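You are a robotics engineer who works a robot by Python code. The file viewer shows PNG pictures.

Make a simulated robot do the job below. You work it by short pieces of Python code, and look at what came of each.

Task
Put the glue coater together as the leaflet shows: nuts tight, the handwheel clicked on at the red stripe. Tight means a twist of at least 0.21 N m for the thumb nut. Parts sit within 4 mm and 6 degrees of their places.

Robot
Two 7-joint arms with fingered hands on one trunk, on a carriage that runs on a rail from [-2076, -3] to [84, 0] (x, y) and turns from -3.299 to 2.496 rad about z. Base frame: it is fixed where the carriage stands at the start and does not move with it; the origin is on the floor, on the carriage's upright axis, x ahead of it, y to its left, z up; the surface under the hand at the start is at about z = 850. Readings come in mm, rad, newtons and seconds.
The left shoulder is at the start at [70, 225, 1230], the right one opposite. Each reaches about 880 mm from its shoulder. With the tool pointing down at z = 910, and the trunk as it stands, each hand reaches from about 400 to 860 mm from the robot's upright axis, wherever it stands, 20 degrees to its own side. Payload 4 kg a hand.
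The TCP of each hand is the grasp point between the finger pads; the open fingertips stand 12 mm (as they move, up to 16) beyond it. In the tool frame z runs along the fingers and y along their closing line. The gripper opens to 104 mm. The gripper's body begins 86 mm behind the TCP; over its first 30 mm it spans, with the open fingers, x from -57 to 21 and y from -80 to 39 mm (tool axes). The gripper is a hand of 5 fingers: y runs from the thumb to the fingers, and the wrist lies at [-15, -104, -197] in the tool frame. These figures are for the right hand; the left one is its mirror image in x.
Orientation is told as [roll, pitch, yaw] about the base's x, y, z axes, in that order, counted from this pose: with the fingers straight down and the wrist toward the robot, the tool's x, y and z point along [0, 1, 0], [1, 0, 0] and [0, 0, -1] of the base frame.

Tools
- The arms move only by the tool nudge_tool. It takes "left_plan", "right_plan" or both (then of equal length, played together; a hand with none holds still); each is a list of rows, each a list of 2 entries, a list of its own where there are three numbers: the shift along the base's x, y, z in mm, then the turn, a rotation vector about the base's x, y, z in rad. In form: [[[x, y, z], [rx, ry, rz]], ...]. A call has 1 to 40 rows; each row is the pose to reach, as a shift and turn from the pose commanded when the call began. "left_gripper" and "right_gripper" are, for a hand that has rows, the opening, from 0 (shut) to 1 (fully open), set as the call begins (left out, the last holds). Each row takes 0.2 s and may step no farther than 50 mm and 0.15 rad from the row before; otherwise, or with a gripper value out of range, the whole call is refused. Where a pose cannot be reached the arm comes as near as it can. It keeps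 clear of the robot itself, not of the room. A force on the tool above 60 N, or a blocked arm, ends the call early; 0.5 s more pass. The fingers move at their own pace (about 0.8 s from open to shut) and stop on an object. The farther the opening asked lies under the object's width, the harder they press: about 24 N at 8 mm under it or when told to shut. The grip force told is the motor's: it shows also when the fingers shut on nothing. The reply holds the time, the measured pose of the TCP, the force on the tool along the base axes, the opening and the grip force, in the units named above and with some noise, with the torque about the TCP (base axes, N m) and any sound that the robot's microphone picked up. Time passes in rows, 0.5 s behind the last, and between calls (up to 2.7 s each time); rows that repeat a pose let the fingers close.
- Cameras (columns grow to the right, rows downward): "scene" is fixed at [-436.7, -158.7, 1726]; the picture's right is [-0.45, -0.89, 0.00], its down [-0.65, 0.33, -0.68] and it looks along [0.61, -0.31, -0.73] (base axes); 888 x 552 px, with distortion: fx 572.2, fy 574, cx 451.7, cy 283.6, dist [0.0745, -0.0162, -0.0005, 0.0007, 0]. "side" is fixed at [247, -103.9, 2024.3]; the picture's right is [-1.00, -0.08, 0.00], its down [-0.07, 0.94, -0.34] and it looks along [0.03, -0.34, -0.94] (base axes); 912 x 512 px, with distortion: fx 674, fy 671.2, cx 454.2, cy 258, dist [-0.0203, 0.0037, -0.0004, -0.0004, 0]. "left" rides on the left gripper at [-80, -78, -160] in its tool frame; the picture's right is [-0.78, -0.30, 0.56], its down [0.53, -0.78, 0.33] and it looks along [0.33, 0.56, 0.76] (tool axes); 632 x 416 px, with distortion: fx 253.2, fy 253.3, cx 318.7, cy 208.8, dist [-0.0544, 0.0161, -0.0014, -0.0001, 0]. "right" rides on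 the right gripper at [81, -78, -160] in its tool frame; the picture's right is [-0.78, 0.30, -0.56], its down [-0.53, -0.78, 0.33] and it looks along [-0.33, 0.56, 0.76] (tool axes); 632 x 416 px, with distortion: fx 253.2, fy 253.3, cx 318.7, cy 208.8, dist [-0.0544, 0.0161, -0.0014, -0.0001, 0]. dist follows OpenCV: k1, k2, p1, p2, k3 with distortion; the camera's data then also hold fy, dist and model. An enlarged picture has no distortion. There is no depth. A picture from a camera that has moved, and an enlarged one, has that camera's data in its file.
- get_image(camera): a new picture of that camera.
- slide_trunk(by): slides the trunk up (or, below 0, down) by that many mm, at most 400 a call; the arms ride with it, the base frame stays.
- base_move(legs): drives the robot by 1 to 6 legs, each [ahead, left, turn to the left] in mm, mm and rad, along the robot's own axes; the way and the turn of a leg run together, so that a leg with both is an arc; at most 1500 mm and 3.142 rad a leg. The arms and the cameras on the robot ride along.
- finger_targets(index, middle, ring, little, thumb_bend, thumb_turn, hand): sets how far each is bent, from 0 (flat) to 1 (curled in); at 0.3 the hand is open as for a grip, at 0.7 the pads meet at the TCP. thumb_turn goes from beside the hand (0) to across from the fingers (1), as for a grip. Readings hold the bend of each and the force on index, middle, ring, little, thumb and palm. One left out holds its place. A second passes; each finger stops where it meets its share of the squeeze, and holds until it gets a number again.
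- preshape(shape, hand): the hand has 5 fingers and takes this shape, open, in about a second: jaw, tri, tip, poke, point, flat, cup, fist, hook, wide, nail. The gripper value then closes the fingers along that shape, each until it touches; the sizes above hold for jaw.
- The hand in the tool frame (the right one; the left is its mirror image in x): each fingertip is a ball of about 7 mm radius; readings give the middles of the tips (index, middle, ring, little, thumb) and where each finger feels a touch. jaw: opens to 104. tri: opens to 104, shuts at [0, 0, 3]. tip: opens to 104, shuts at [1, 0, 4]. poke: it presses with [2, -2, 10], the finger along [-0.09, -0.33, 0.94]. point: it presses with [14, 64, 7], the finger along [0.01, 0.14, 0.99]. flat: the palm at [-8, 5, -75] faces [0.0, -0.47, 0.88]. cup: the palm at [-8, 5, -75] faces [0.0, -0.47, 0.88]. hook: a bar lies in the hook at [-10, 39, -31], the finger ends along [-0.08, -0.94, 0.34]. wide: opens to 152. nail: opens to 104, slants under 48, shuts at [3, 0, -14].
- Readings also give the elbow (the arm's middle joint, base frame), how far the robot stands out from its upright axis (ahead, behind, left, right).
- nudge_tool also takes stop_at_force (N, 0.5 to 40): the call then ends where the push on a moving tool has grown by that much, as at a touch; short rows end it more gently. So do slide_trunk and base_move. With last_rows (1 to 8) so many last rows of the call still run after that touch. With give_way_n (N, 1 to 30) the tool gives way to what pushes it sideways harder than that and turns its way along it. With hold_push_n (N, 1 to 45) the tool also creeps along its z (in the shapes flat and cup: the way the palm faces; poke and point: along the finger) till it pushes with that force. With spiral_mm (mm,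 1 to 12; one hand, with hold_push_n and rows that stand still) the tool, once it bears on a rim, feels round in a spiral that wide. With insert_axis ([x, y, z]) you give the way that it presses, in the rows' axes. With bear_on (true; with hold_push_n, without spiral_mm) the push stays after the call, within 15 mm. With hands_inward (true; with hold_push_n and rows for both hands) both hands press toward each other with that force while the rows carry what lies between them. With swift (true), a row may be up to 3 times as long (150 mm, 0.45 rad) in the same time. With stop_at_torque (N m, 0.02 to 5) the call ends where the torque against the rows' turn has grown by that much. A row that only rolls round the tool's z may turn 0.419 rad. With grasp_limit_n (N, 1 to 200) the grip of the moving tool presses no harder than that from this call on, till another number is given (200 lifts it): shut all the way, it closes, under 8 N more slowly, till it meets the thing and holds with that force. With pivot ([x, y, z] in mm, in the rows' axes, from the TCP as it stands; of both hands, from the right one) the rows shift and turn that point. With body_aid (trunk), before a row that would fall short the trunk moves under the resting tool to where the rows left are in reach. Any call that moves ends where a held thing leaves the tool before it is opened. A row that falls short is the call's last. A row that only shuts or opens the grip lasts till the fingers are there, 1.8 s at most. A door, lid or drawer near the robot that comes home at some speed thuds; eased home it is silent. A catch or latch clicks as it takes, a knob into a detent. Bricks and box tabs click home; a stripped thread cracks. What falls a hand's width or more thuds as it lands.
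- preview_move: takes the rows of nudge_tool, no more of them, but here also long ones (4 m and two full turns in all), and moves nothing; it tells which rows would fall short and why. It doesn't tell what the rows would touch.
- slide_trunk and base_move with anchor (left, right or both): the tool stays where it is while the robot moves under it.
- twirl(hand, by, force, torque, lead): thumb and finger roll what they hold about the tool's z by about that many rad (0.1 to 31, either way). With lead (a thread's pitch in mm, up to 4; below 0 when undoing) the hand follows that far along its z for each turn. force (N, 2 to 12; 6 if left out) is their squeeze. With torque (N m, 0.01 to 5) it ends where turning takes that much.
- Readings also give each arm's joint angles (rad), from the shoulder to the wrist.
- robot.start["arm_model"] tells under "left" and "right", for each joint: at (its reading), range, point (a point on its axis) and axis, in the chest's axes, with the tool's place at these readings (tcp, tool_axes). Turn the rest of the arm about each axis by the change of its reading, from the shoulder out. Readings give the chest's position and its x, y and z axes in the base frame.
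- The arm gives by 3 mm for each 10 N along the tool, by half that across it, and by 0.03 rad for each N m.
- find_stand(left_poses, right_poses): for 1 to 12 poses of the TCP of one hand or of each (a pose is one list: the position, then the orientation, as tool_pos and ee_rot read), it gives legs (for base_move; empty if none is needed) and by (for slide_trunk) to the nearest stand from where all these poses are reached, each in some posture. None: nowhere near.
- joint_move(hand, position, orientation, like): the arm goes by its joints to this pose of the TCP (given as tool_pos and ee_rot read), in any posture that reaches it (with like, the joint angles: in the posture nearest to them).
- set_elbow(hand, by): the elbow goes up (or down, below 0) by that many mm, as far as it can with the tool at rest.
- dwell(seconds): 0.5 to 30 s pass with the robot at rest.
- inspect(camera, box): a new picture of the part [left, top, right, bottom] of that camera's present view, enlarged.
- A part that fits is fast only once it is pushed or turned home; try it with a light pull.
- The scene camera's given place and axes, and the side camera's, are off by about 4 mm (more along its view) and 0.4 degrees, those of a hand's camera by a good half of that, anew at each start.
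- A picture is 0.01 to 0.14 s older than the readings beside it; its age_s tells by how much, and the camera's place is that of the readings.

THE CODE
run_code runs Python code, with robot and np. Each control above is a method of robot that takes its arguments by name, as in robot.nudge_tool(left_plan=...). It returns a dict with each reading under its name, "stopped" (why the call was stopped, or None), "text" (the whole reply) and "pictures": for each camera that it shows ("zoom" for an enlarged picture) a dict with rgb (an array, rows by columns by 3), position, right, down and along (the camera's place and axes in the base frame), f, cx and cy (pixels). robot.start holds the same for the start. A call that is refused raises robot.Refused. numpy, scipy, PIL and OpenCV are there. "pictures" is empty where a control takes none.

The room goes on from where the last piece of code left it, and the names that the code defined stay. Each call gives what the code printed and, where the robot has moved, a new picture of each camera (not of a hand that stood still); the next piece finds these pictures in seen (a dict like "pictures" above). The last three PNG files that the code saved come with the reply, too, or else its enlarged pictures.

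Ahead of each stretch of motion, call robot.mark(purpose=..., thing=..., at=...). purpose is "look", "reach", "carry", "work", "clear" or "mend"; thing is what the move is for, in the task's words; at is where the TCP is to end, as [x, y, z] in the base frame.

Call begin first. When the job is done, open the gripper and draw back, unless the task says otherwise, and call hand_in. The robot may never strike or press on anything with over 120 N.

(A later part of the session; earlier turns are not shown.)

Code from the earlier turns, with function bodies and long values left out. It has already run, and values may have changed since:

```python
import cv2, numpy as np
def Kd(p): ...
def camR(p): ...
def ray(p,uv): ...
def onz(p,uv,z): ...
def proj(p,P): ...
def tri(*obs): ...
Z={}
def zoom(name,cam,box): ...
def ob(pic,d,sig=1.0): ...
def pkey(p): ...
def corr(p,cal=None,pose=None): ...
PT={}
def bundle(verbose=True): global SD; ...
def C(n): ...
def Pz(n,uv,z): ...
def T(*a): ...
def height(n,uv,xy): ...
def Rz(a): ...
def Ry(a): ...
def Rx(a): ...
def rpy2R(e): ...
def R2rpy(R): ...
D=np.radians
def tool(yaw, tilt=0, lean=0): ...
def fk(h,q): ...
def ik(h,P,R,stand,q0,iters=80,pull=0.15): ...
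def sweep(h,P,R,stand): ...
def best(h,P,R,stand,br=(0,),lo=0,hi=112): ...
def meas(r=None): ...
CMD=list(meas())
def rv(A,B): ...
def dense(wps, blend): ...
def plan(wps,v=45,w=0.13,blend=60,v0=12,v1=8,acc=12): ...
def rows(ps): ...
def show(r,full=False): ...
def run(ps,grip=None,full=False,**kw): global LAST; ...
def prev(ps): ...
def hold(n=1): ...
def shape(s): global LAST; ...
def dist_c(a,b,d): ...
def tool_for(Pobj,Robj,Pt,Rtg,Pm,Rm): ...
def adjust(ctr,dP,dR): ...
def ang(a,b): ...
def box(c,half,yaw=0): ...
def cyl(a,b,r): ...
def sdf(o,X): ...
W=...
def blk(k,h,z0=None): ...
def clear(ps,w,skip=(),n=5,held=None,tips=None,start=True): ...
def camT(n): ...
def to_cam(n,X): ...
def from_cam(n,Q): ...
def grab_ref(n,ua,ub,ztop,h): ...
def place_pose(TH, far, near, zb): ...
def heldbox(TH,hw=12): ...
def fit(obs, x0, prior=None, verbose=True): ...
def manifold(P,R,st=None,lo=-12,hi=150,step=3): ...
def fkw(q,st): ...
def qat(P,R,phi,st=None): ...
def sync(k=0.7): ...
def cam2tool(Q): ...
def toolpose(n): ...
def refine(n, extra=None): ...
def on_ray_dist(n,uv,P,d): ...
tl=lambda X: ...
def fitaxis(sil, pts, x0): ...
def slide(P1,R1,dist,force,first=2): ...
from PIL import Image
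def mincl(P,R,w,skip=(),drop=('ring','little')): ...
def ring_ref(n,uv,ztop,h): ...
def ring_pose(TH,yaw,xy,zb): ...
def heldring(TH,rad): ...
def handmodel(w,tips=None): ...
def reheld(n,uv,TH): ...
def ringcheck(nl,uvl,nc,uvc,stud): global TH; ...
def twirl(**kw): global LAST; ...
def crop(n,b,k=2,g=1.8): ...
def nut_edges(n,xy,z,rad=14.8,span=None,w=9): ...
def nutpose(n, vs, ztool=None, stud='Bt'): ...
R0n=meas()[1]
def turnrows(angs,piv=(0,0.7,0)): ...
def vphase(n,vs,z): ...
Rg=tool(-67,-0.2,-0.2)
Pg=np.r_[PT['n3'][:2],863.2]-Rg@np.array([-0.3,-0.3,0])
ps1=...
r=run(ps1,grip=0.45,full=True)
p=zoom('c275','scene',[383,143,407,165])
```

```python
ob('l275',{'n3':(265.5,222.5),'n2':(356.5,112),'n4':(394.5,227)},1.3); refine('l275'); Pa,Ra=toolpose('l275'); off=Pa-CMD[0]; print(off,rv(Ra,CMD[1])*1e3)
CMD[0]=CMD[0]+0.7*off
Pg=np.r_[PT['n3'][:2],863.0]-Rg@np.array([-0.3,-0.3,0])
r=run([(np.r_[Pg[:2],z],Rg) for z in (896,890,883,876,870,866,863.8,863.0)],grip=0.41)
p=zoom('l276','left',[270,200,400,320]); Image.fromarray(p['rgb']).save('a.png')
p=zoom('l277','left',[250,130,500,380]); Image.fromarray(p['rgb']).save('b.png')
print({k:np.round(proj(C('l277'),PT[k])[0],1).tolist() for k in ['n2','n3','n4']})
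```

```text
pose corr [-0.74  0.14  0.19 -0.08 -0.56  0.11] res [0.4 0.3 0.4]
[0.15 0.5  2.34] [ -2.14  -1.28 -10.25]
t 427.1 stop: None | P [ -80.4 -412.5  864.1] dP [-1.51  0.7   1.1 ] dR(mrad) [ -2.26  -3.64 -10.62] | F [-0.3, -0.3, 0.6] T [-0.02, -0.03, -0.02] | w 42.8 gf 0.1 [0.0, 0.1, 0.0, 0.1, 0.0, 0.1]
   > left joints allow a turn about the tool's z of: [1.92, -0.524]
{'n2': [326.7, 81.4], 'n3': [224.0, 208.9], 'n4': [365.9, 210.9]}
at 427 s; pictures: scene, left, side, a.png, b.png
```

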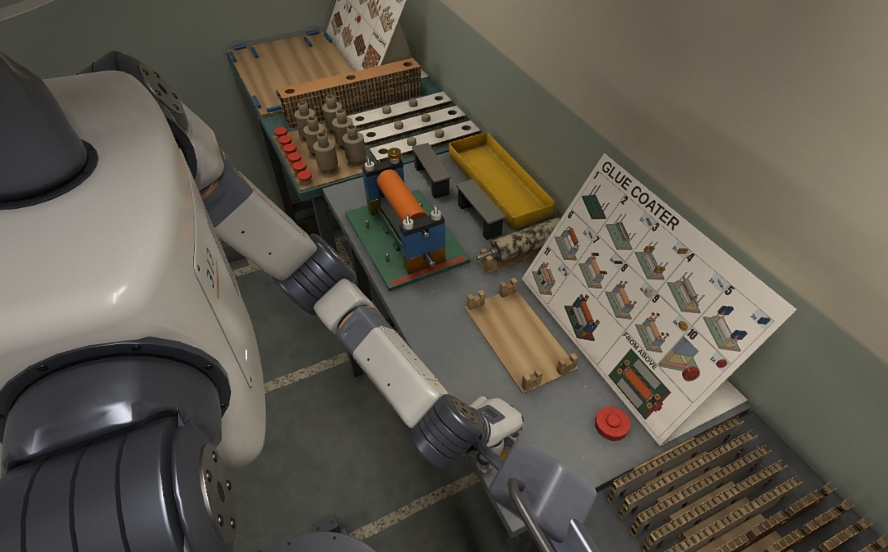

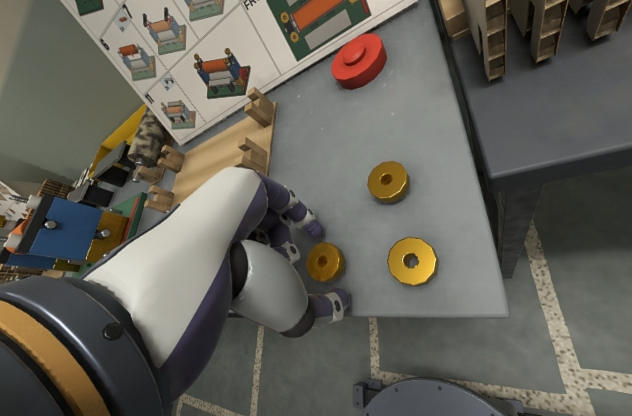

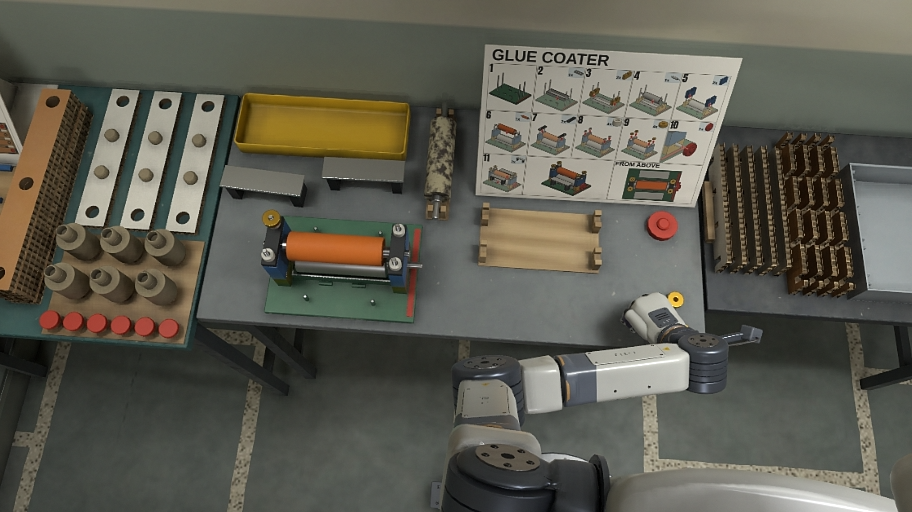

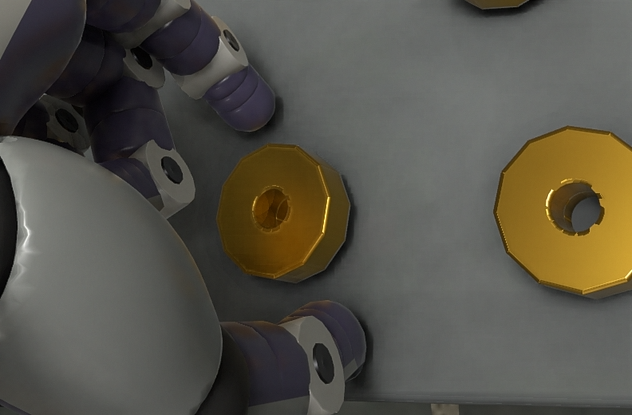

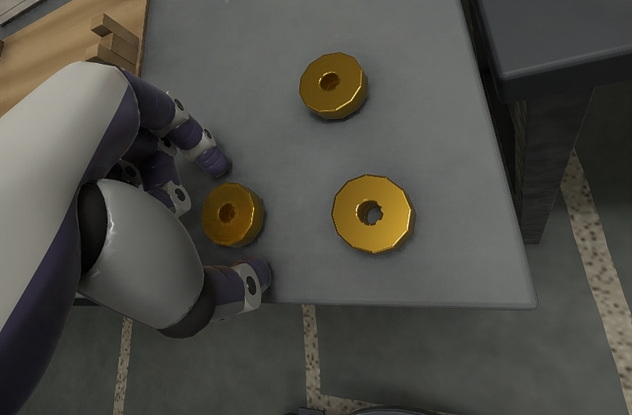

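```python
ob('l277',{'n3':(227,212),'n2':(329,81.5),'n4':(369.5,213.5)},1.3); ob('l276',{'n3':(271.5,209.5),'n4':(575,208)},2); refine('l277')
QH,TH=ring_ref('l276',(271.5,209.5),864.76,14.4)
r=run(hold(4),grip=0.15,full=True,grasp_limit_n=10)
p=zoom('l278','left',[270,200,400,320]); Image.fromarray(p['rgb']).save('a.png')
W.pop('n3',None)
Pp,Rp=ring_pose(TH,-22,PT['At'],1010.2); print(Pp,R2rpy(Rp))
ps=plan([(CMD[0]+[0,0,60],None,40),([230,-430,1042],tool(-40),80),(Pp+[0,0,26],Rp,14),(Pp+[0,0,7],Rp)],v=45,v0=8,v1=5,acc=10)
prev(ps+[(Pp+[0,0,-10],Rp),(Pp+[0,0,-18],Rp)]); clear(ps,26,held=heldring(TH,15),n=6,skip=('bench',))
clear([(Pp,Rp),(Pp+[0,0,-19],Rp)],42,start=False)
```

```text
pose corr [-0.99 -0.77  0.54  0.75 -0.6   0.58] res [0.8 1.4 0.2 2.4 1. ]
hole [ -79.59 -412.    864.76] in tool [ 0.48 -0.95  0.04] [ 0.51 -0.96 14.44] hand off CMD [-0.78  0.13  1.8 ]
t 428.6 stop: None | P [ -80.3 -412.6  863.9] dP [-1.41  0.6   0.9 ] dR(mrad) [ -0.41  -2.87 -10.62] | F [-0.2, -0.2, 0.7] T [-0.01, -0.01, 0.0] | w 25.3 gf 10.3 [9.1, 0.0, 0.0, 0.0, 9.0, 0.0]
   > left_mean force: [-0.03, -0.12, -0.21]
   > right_mean force: [0.02, 0.04, -0.24]
   > left joints allow a turn about the tool's z of: [1.92, -0.524]
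   tips [[0.4, 18.3, 4.6], [9.2, -4.2, -55.7], [24.7, -7.6, -63.2], [35.7, -7.4, -69.1], [-0.3, -19.5, 1.7]] bend [0.61, 0.99, 1.0, 1.0, 0.6, 1.0] 
   q [0.433, 0.103, -1.323, 1.504, -0.19, -1.644, 1.752] elbow [204.4, -237.0, 1095.1] chest [-14.5, 0.8, 1399.3]
[ 574.64 -455.14 1024.64] [-0.   -0.   -0.38]
23 rows: every row is in reach
clearance: studA 10.6 HELD r21 | studC 20.4 HELD r14 | sp2 24.2 HELD r21 | n1 32.6 index2 r21 | n4 34.7 thumb3 r1 | p1 36.1 HELD r21
clearance: sp2 12.2 thumb3 r1 | studA 16.5 thumb3 r1 | p1 17.2 index2 r1 | orange 25.4 thumb3 r1 | n1 26.7 index2 r1
at 429 s; pictures: scene, left, side, a.png
```

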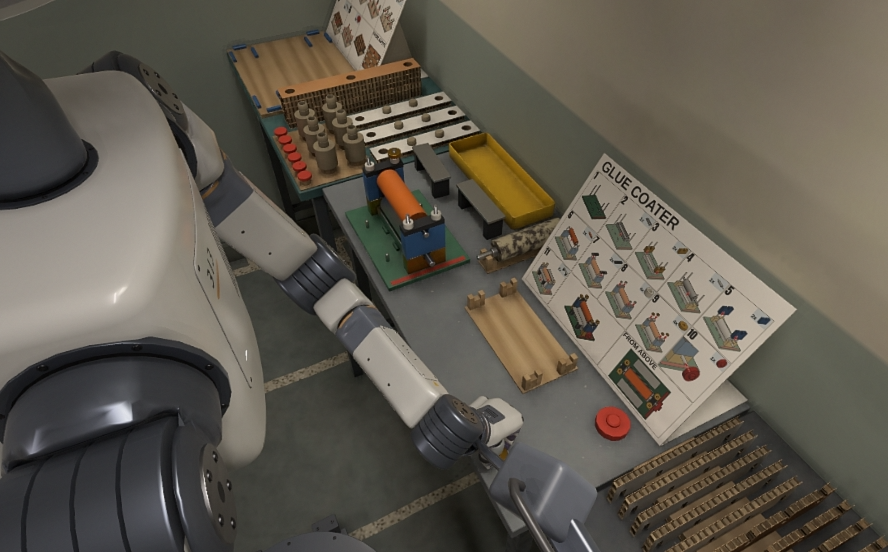

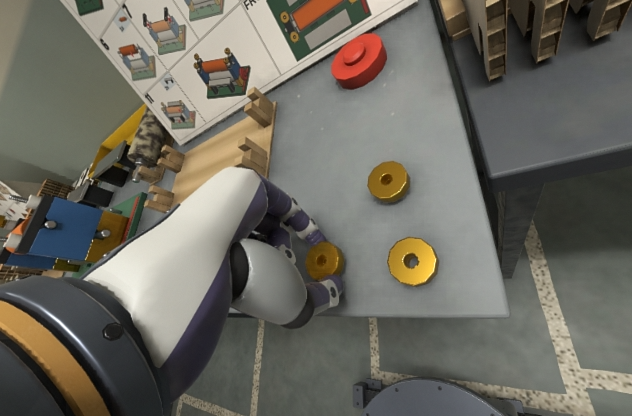

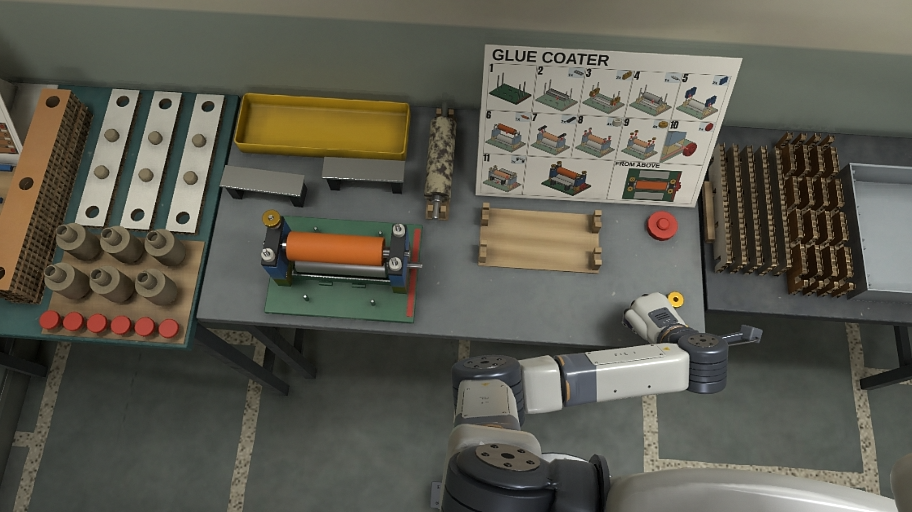

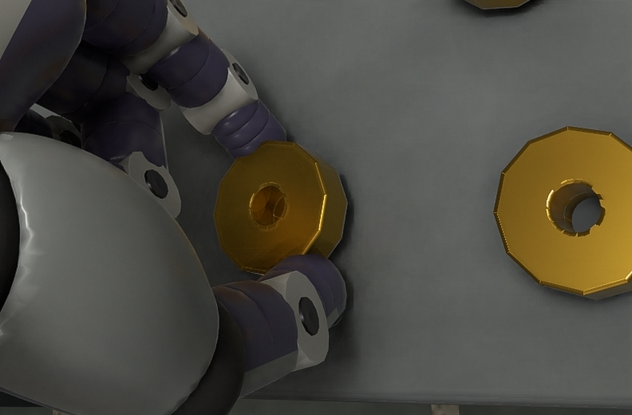

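```python
TH=reheld('l278',(268,206),TH)
Pp,Rp=ring_pose(TH,-22,PT['At'],1010.2)
ps=plan([(CMD[0]+[0,0,60],None,40),([230,-430,1042],tool(-40),80),(Pp+[0,0,24],Rp,14),(Pp+[0,0,5.5],Rp)],v=45,v0=8,v1=5,acc=10)
robot.mark(purpose='carry',thing='brass thumb nut',at=[float(Pp[0]),float(Pp[1]),1011])
r=run(ps,full=True)
p=zoom('l279','left',[270,200,400,320]); Image.fromarray(p['rgb']).save('a.png')
p=zoom('l280','left',[280,170,560,416]); Image.fromarray(p['rgb']).save('b.png')
p=zoom('c279','scene',[350,135,400,180]); Image.fromarray(p['rgb']).save('c.png')
for n in ['l279','l280','c279']: print({k:np.round(proj(C(n),PT[k])[0],1).tolist() for k in ['At','Bt','pinA','pinB','pinC','pinD']})
```

```text
in tool now [1.03 0.2  0.04]
t 433.2 stop: None | P [ 570.3 -455.  1028.6] dP [-3.07  0.21 -1.54] dR(mrad) [  1.68  -1.53 -12.03] | F [0.2, 1.2, -0.5] T [0.0, 0.01, 0.0] | w 24.2 gf 10.1 [9.2, 0.0, 0.1, 0.1, 9.2, 0.0]
   > left joints allow a turn about the tool's z of: [3.665, -0.873]
   tips [[0.4, 18.3, 4.6], [8.7, -1.6, -59.0], [25.8, -4.4, -65.4], [37.7, -4.8, -69.2], [1.1, -18.4, 3.3]] bend [0.61, 1.0, 1.0, 1.0, 0.61, 1.0] 
   q [-0.241, 0.857, 0.368, 1.765, 0.302, -1.473, 1.159] elbow [465.8, -81.6, 1186.6] chest [-14.1, 1.1, 1401.1]
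{'At': [313.4, 208.0], 'Bt': [468.2, 8.2], 'pinA': [533.8, 454.1], 'pinB': [801.6, 135.6], 'pinC': [933.6, 878.8], 'pinD': [1336.0, 457.1]}
{'At': [169.8, 148.2], 'Bt': [242.9, 53.9], 'pinA': [273.9, 264.3], 'pinB': [400.3, 114.0], 'pinC': [462.6, 464.8], 'pinD': [652.5, 265.8]}
{'At': [359.5, 272.0], 'Bt': [677.3, 181.4], 'pinA': [342.8, 1043.0], 'pinB': [1000.1, 835.6], 'pinC': [589.4, 1452.9], 'pinD': [1277.3, 1221.1]}
at 433 s; pictures: scene, left, side, a.png, b.png, c.png
```

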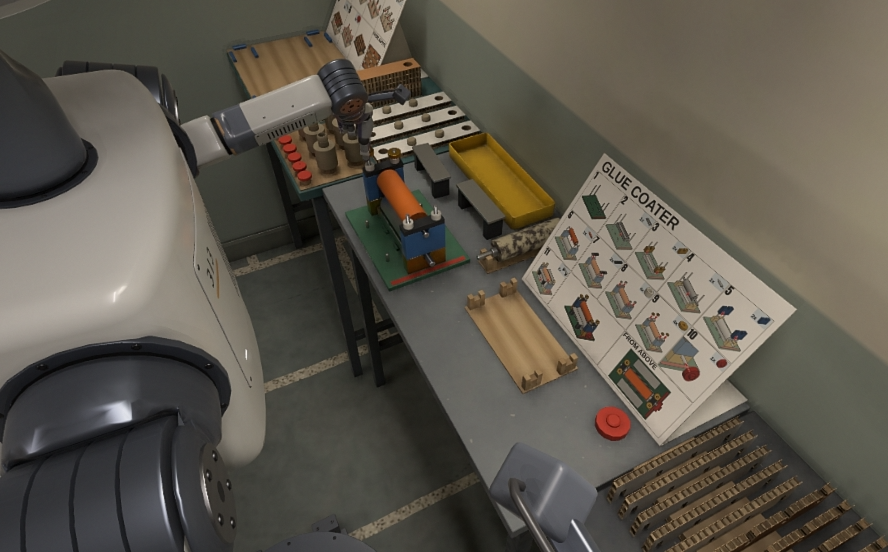

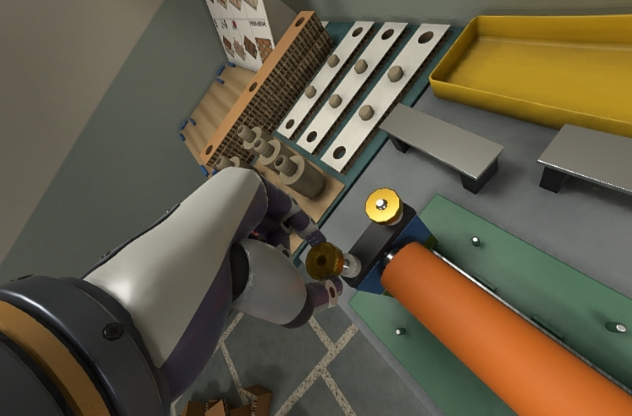

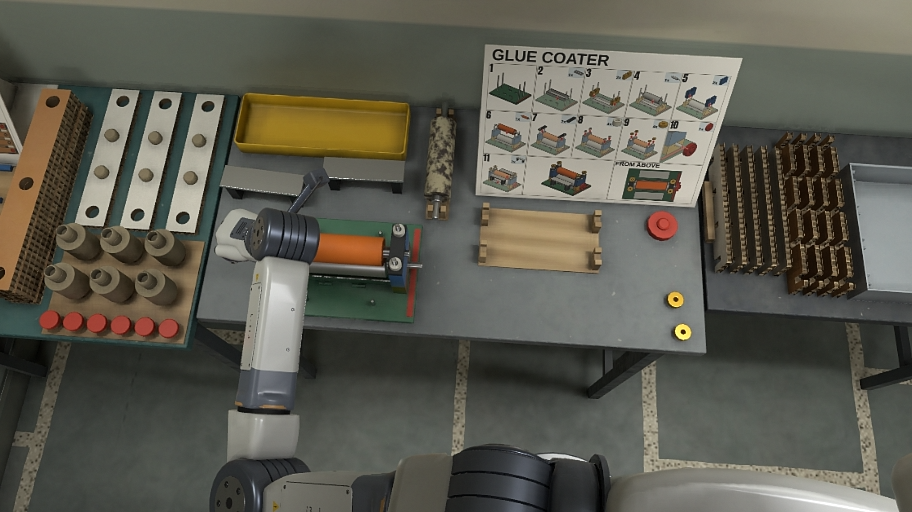

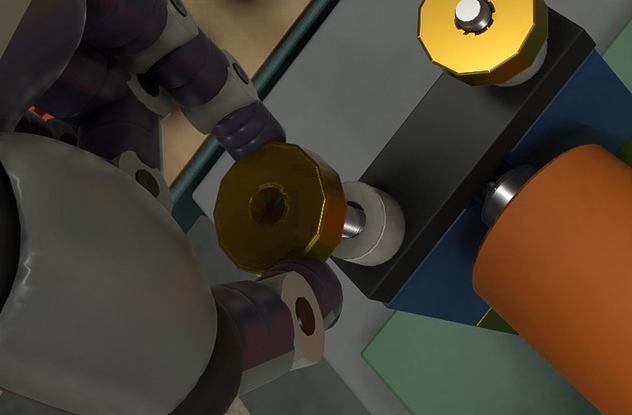

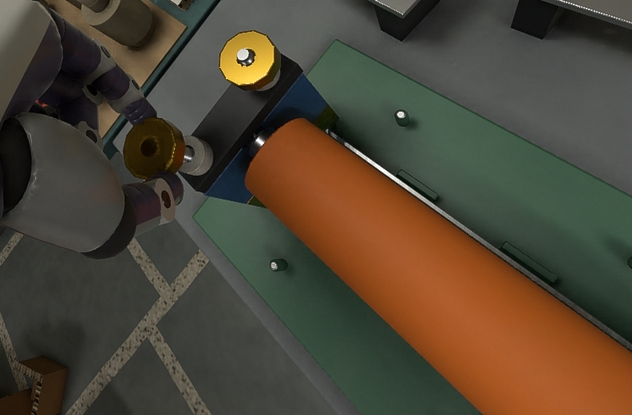

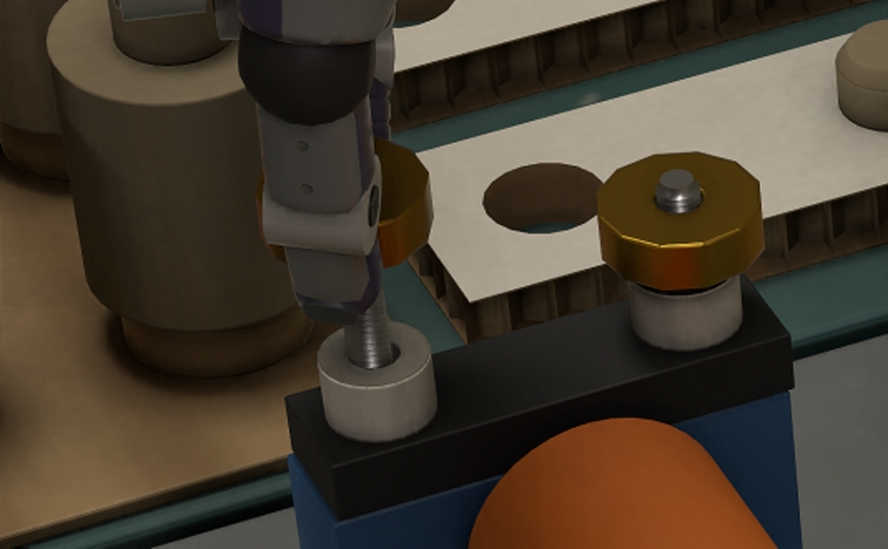

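```python
ob('l280',{'Bt':(242.8,55.3),'pinA':(273.8,266.5),'pinB':(400,114.5)},1.3); ob('l279',{'Bt':(467.5,11)},2); refine('l280')
ringcheck('l279',(268.5,206.5),None,None,'At')
Pa,Ra=toolpose('l279'); X=Pa+TH@Ra.T
print(proj(C('c279'),[X[0]+15*np.array([np.cos(t),np.sin(t),0]) for t in D(np.array([-110,70,-20]))]))
```

```text
pose corr [ 0.12 -0.49  0.13  0.51  0.08 -0.05] res [0.2 0.8 0.4 0.2]
in tool now [0.95 0.03 0.04]
hand cam: top [-1.96  1.74 19.53] bottom [-1.92  1.71  5.13] hand off CMD [-1.79  1.75 -0.43]
[[428.91 179.02]
 [253.69 190.99]
 [340.37 135.65]]
at 433 s; pictures: none, as the robot has not moved
```

```python
P1=CMD[0]+[1.8,-1.3,0]
ps=[(P1+[0,0,-d],CMD[1]) for d in (1,3,5.5,8,11,14,16.5,18,19.5,21,22.5,24)]
r=run(ps,full=True,stop_at_force=3)
p=zoom('l281','left',[270,200,400,320]); Image.fromarray(p['rgb']).save('a.png')
p=zoom('c281','scene',[358,150,382,172]); Image.fromarray(p['rgb']).save('c.png')
for z in (1010.2,1006.3,993): print(z,proj(C('c281'),np.r_[PT['At'][:2],z]))
```

```text
(resync; short of aim by [ 0.87 -1.01 -2.66] )
t 436.4 stop: stopped in row 12 (left hand): the force on the tool changed by as much as was asked; the commanded pose now lies on the row's line, as far along as the tool got | P [ 574.3 -455.5 1008.8] dP [0. 0. 0.] dR(mrad) [ -0.01  -3.   -12.03] | F [1.6, -0.1, 1.7] T [-0.01, -0.02, 0.0] | w 24.2 gf 10.2 [9.4, 0.0, 0.0, 0.1, 8.4, 0.1]
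   > left joints allow a turn about the tool's z of: [3.665, -1.047]
   > stopped in row 12 (left hand): the force on the tool changed by as much as was asked; the commanded pose now lies on the row's line, as far along as the tool got
   tips [[-0.3, 18.3, 3.9], [9.0, -1.8, -57.4], [25.8, -4.4, -65.4], [37.7, -4.8, -69.2], [0.0, -19.2, 3.6]] bend [0.61, 1.0, 1.0, 1.0, 0.61, 1.0] 
   q [-0.23, 0.834, 0.339, 1.719, 0.274, -1.422, 1.162] elbow [463.3, -81.0, 1181.2] chest [-14.0, 1.6, 1401.0]
1010.2 [[414.81 216.45]]
1006.3 [[418.   240.53]]
993 [[428.78 321.81]]
at 436 s; pictures: scene, left, side, a.png, c.png
```

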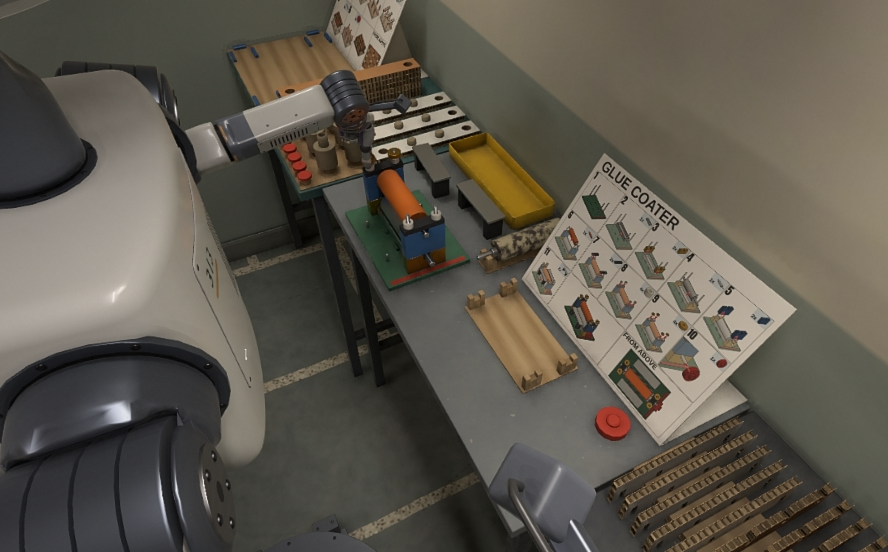

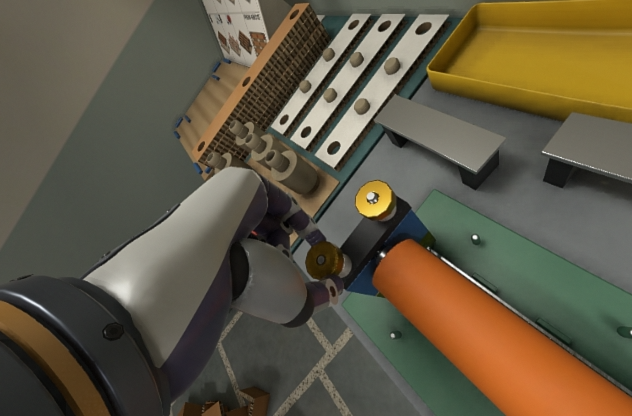

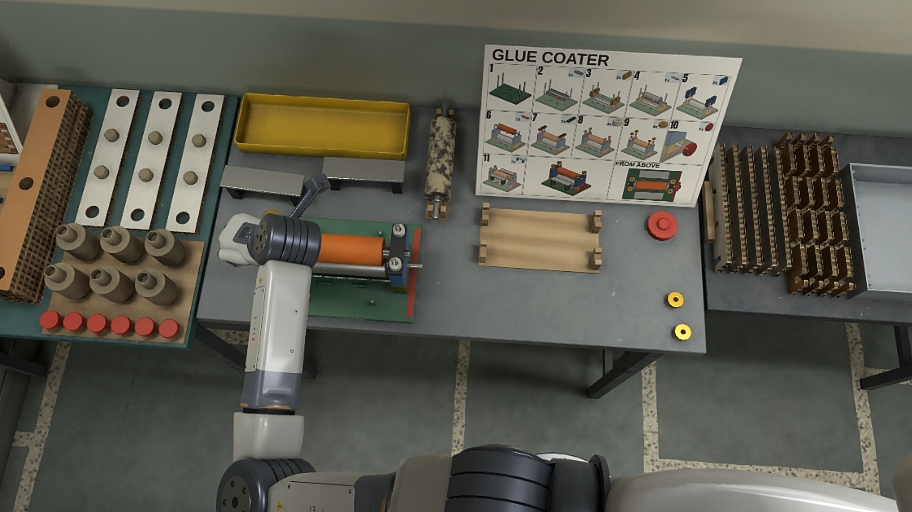

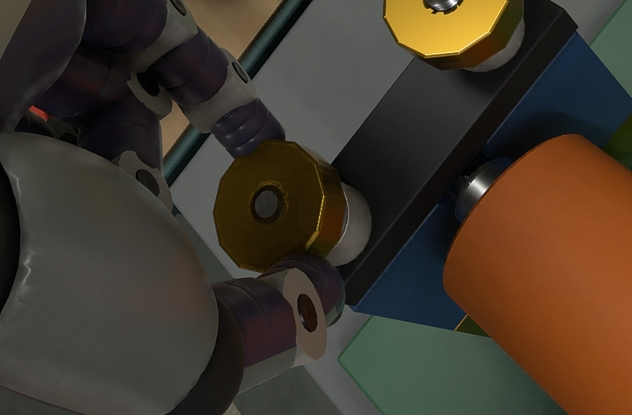

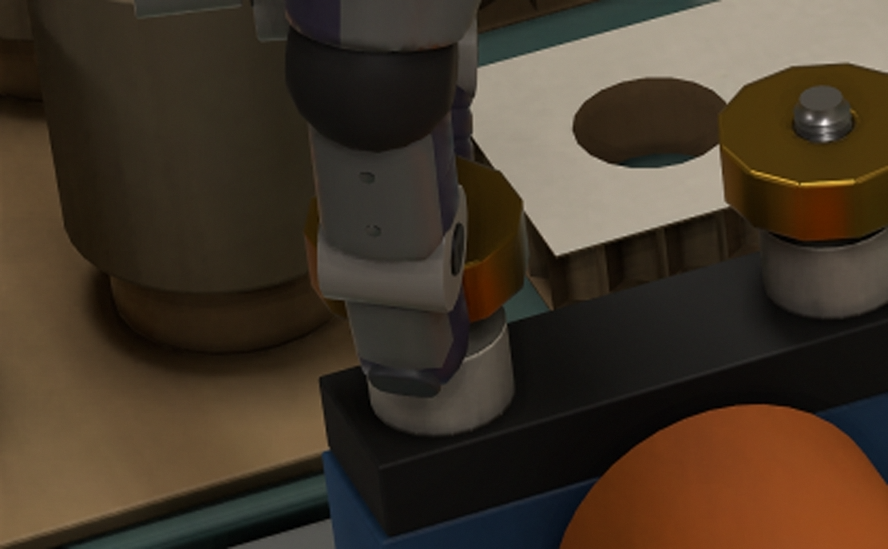

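```python
robot.mark(purpose='work',thing='brass thumb nut',at=[574,-454.5,1005])
twirl(by=14,force=8,torque=0.07,lead=1.5)
p=zoom('l282','left',[290,232,350,292]); Image.fromarray(p['rgb']).save('a.png')
p=zoom('c282','scene',[358,150,382,172]); Image.fromarray(p['rgb']).save('c.png')
```

```text
took 45.7 moved [-1.1  0.8 -3. ] turn [-0.   -0.   -0.01]
t 482.1 stop: None | P [ 573.2 -454.7 1005.8] dP [0. 0. 0.] dR(mrad) [ -0.01  -3.   -12.03] | F [0.3, -0.3, -0.1] T [0.02, -0.01, -0.03] | w 33.2 gf 0.1 [0.1, 0.1, 0.0, 0.0, 0.0, 0.1]
   > fingers rolled: 13.963
   > strokes: 23
   tips [[-0.5, 24.0, 4.0], [8.1, -3.4, -51.0], [25.5, -5.1, -60.0], [36.6, -7.4, -65.0], [0.3, -23.0, 3.1]] bend [0.57, 0.96, 0.97, 0.98, 0.58, 1.0] 
   q [-0.227, 0.831, 0.332, 1.714, 0.269, -1.417, 1.166] elbow [460.6, -81.0, 1176.4] chest [-14.1, 1.3, 1401.0]
at 482 s; pictures: scene, left, side, a.png, c.png
```

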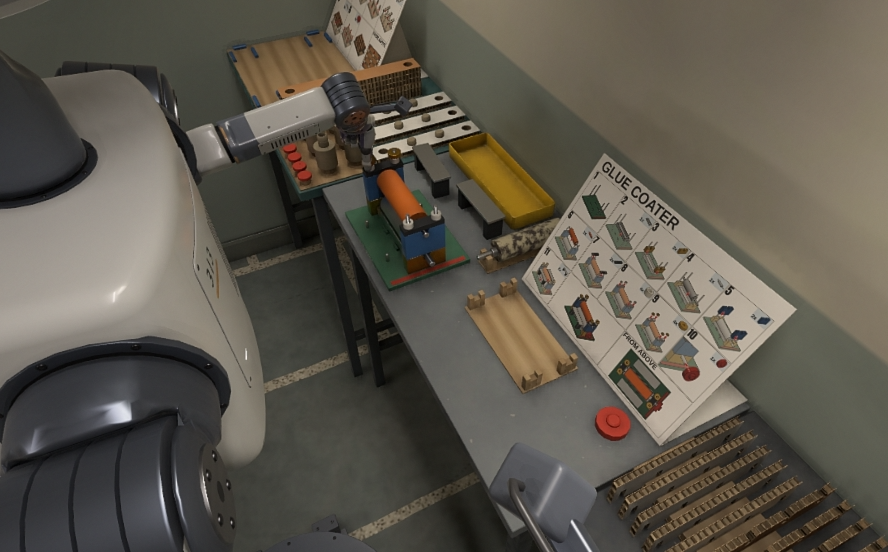

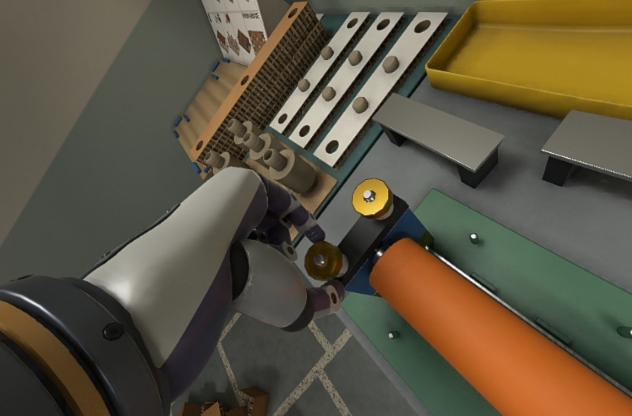

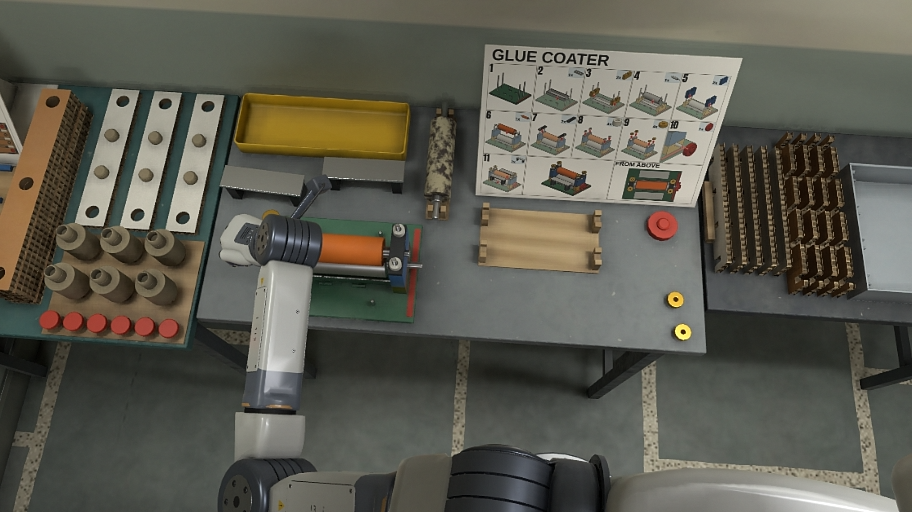

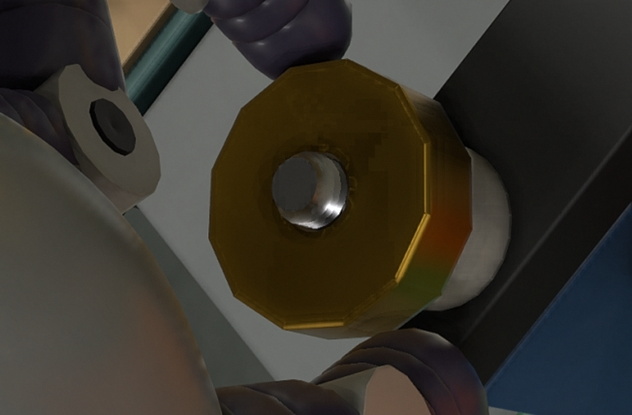

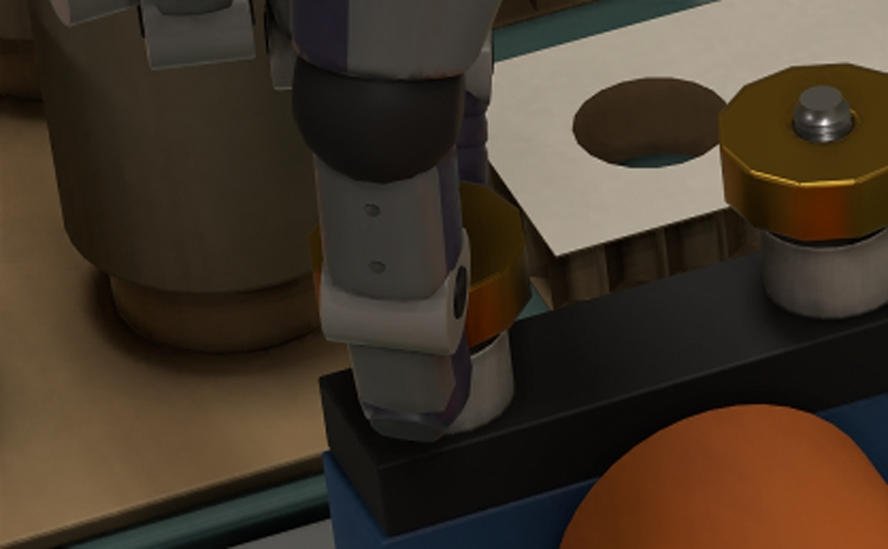

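```python
vs=[(287,69),(345,58),(399,83),(429,142),(429,215),(397,283),(342,326),(284,328),(234,295),(209,237),(212,168),(243,107)]
nutpose('l282',vs)
SHAPE='tri'; clear([tuple(CMD)],104,start=False); clear(turnrows([0,0.5,1.0,1.5]),22,start=False)
prev(turnrows(np.arange(1,22)*0.07))
```

```text
by size: centre [ 574.49 -454.06 1007.9 ] in tool [ 0.84  0.21 -2.04] | on z=1006: in tool [ 1.85  1.13 -0.14] | phase -0.1
clearance: n1 32.7 index1 r1 | orange 34.4 thumb3 r1 | studA 35.9 curled r1 | p1 37.4 index2 r1 | orangeS 39.9 index2 r1
clearance: sp2 4.5 middle2 r1 | n1 7.3 middle1 r3 | studA 7.5 thumb3 r3 | p1 13.1 middle2 r2 | studB 13.9 middle1 r3
21 rows: every row is in reach
at 482 s; pictures: scene, side
```

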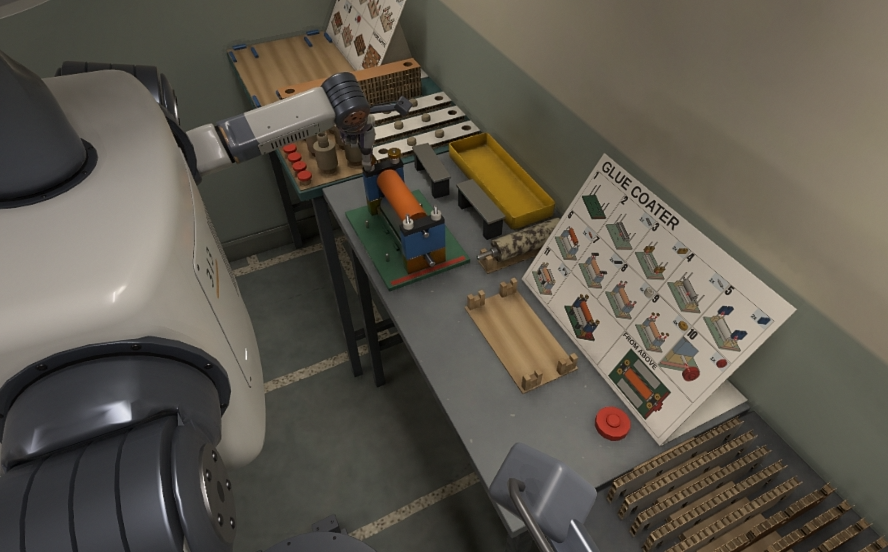

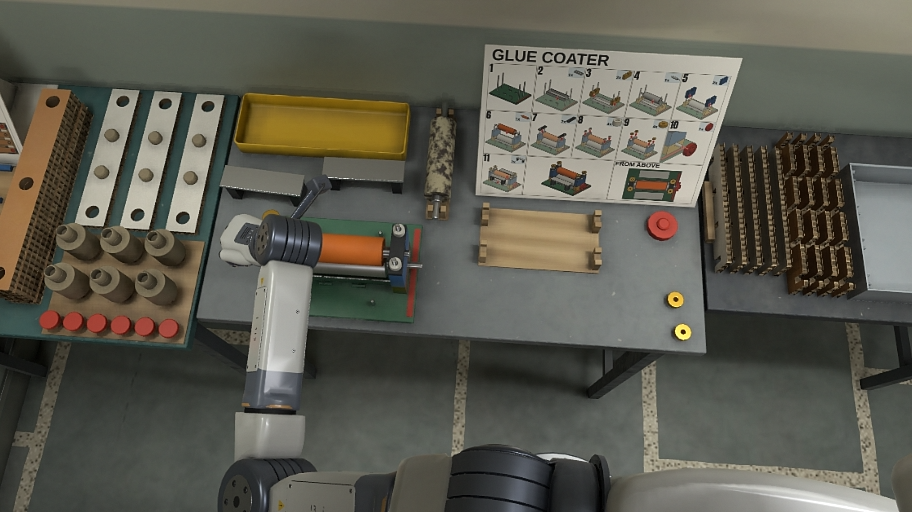

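```python
shape('tri')
P1=CMD[0]+CMD[1]@np.array([1.5,2.3,1.0])
r=run([(P1,CMD[1])]*4,grip=0.1,grasp_limit_n=30,full=True)
R0n=meas()[1]
r=run(turnrows(np.arange(1,22)*0.07,piv=(0,-1.5,0)),stop_at_torque=0.27,full=True)
print('turned',rv(meas()[1],R0n)); print([l for l in r['text'].split('\n') if l.startswith(('left_torque','left_touch'))])
p=zoom('l283','left',[290,232,350,292]); Image.fromarray(p['rgb']).save('a.png')
p=zoom('c283','scene',[358,150,382,172]); Image.fromarray(p['rgb']).save('c.png')
```

```text
t 483.0 stop: None | P [ 573.  -454.7 1005.9] dP [-0.2  0.   0.1] dR(mrad) [  0.92  -3.38 -12.02] | F [-0.3, -0.2, 1.2] T [-0.03, 0.03, 0.0] | w 97.0 gf 0.0 [0.1, 0.0, 0.0, 0.0, 0.1, 0.0]
   tips [[-6.7, 54.9, 3.7], [10.3, 56.1, 3.9], [25.3, -7.2, -54.7], [35.9, -8.0, -61.9], [0.1, -58.2, 2.3]] bend [0.32, 0.32, 0.95, 0.96, 0.33, 0.97] 
   q [-0.227, 0.831, 0.332, 1.714, 0.267, -1.417, 1.166] elbow [460.6, -81.0, 1176.4] chest [-14.4, 1.4, 1401.0]
t 484.7 stop: None | P [ 576.4 -455.2 1004.3] dP [ 0.51 -1.03 -0.5 ] dR(mrad) [ -0.01  -3.   -12.03] | F [-2.6, 1.3, -0.1] T [-0.01, 0.0, 0.03] | w 28.3 gf 20.8 [0.9, 0.1, 0.0, 0.0, 4.0, 0.0]
   > left_mean force: [-0.46, 0.07, 0.16]
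   > right_mean force: [0.01, 0.12, -0.06]
   > left joints allow a turn about the tool's z of: [3.491, -1.047]
   tips [[-7.7, 18.1, 2.7], [8.6, 17.5, 2.7], [24.4, -7.6, -55.7], [35.6, -8.0, -62.4], [-0.7, -21.1, 1.8]] bend [0.62, 0.62, 0.96, 0.97, 0.58, 1.0] 
   q [-0.23, 0.831, 0.337, 1.705, 0.271, -1.408, 1.161] elbow [459.3, -85.0, 1180.2] chest [-14.5, 1.4, 1401.0]
   (resync; short of aim by [-2.62 -0.15  1.4 ] )
t 491.1 stop: stopped in row 18 (left hand): the torque grew by the amount asked; the commanded pose is now the measured one | P [ 576.7 -454.9 1003.4] dP [0. 0. 0.] dR(mrad) [0. 0. 0.] | F [4.0, 2.4, 0.2] T [0.01, -0.01, 0.28] | w 21.2 gf 23.8 [11.4, 10.1, 0.0, 0.0, 20.4, 0.1]
   > left joints allow a turn about the tool's z of: [2.443, -2.269]
   > stopped in row 18 (left hand): the torque grew by the amount asked; the commanded pose is now the measured one
   tips [[-8.7, 17.7, 4.5], [9.7, 16.0, 1.8], [24.9, -4.1, -64.9], [37.3, -5.0, -70.7], [2.3, -18.5, 1.7]] bend [0.62, 0.65, 1.0, 1.0, 0.62, 1.0] 
   q [-0.613, 1.084, 0.496, 1.504, 1.372, -0.749, -0.321] elbow [514.0, -43.9, 1268.7] chest [-13.4, 1.1, 1401.3]
turned [-0.   -0.01 -1.2 ]
['left_torque: [0.01, -0.01, 0.28]', 'left_touch: [[-8.9, 13.0, 3.9], [6.3, 11.2, 1.6], -, -, [1.0, -14.0, 1.8]]']
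at 491 s; pictures: scene, left, side, a.png, c.png
```

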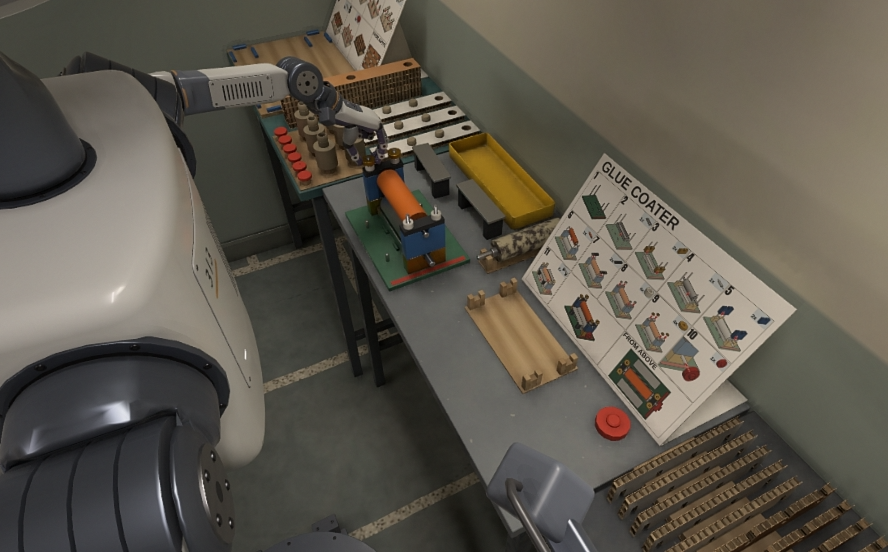

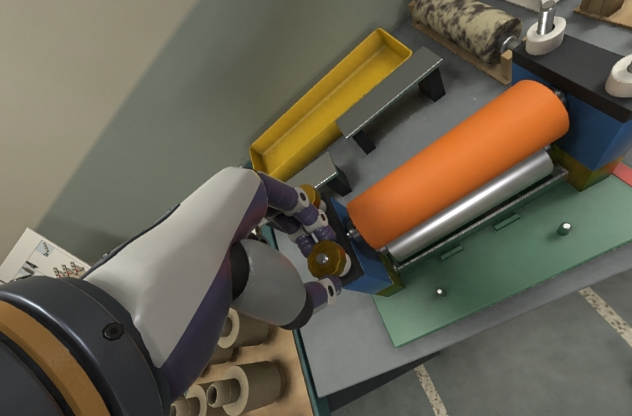

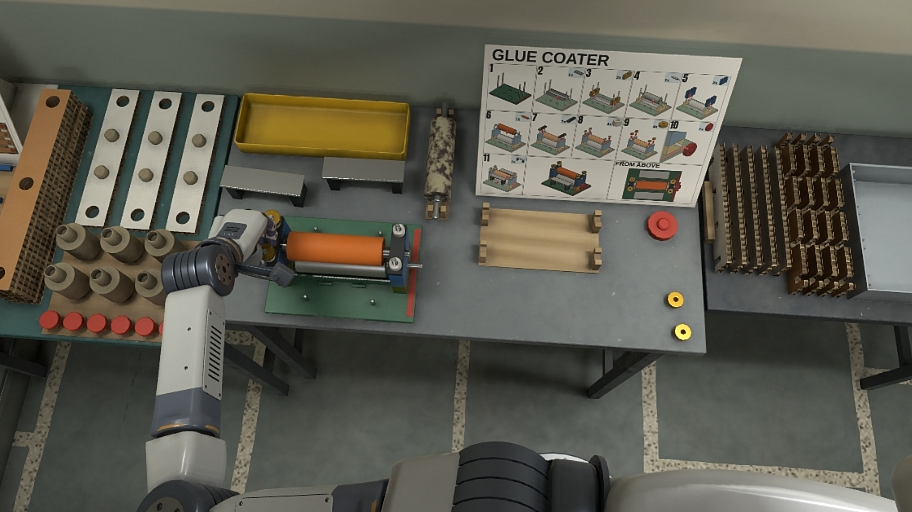

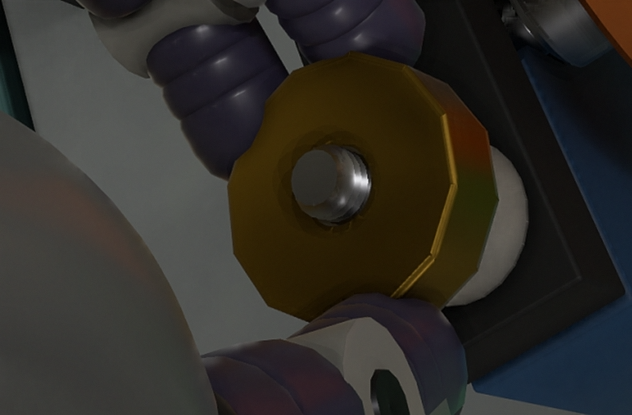

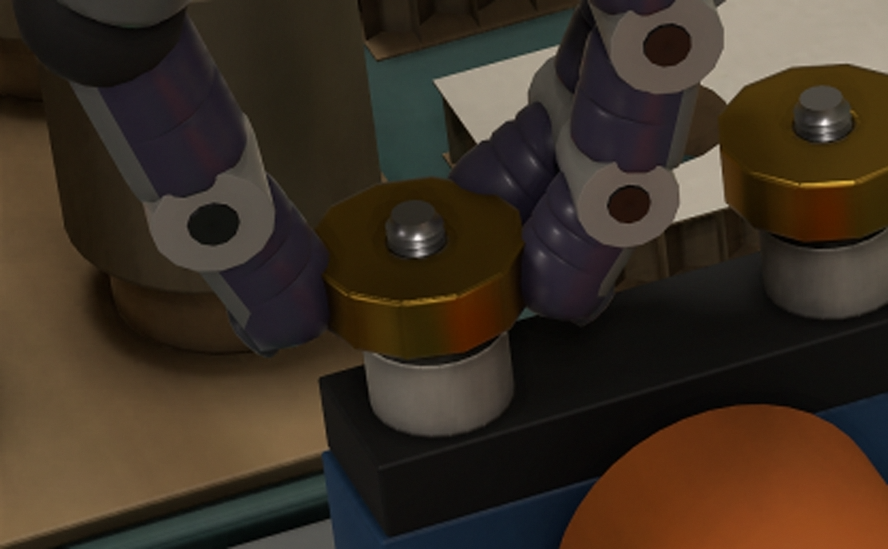

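```python
def shift(n1,n2,b):
    a=Z[n1]['rgb'][b[1]:b[3],b[0]:b[2]].astype(np.float32).mean(2); c=Z[n2]['rgb'][b[1]:b[3],b[0]:b[2]].astype(np.float32).mean(2)
    M=np.eye(2,3,dtype=np.float32); _,M=cv2.findTransformECC(a,c,M,cv2.MOTION_TRANSLATION,(3,200,1e-7),None,3); return M[:,2].round(2)
for nm,b in [('nutB top',(740,55,888,200)),('spacerB bottom',(755,270,888,330)),('plate corner',(310,440,460,545)),('roller',(560,395,888,545)),('plate edge',(560,340,888,400))]:
    print(nm,shift('c281','c282',b),shift('c282','c283',b))
```

```text
nutB top [0.01 0.  ] [0.19 0.65]
spacerB bottom [ 0.23 -0.07] [0.25 0.93]
plate corner [-0.27  0.07] [-0.04  0.06]
roller [0.13 0.01] [-0.73  0.25]
plate edge [ 1.26 -0.3 ] [-151.84   45.96]
at 491 s; pictures: none, as the robot has not moved
```

```python
for nm,b in [('studB top',(795,80,850,112)),('nutB far edge',(770,55,888,90)),('nutB near edge',(760,165,888,195)),('spacerB bottom',(765,295,888,330)),('hole bg',(725,20,888,55)),('plate front edge B',(700,325,888,400)),('spacerA bottom',(400,405,500,445))]:
    try: print(nm,shift('c281','c282',b),shift('c282','c283',b))
    except Exception as e: print(nm,'fail')
im=np.hstack([crop('c282',(700,40,888,420),2),crop('c283',(700,40,888,420),2)]); Image.fromarray(im).save('a.png')
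p=zoom('c284','scene',[383,143,407,165])
im=np.hstack([crop('c275',(340,160,600,500),2),crop('c284',(340,160,600,500),2)]); Image.fromarray(im).save('b.png')
for nm,b in [('studB top',(400,190,460,220)),('nutB far edge',(420,165,545,215)),('nutB near edge',(380,275,520,305)),('spacerB bottom',(375,400,515,440)),('plate corner',(520,380,600,490))]:
    try: print(nm,shift('c275','c284',b))
    except Exception as e: print(nm,'fail')
```

```text
studB top [ 0.02 -0.05] [ 0.13 -0.32]
nutB far edge [-0.06  0.  ] [0.03 0.68]
nutB near edge [-0.01  0.  ] [0.83 0.74]
spacerB bottom [ 0.2  -0.06] [0.22 0.75]
hole bg fail
plate front edge B [ 0.23 -0.09] [-72.52  21.67]
spacerA bottom [15.59 -3.08] [-22.69   6.32]
studB top [ 0.24 -0.28]
nutB far edge [-0.07  0.67]
nutB near edge [1.18 0.64]
spacerB bottom [2.98 0.29]
plate corner [-0.27  0.17]
at 491 s; pictures: a.png, b.png
```

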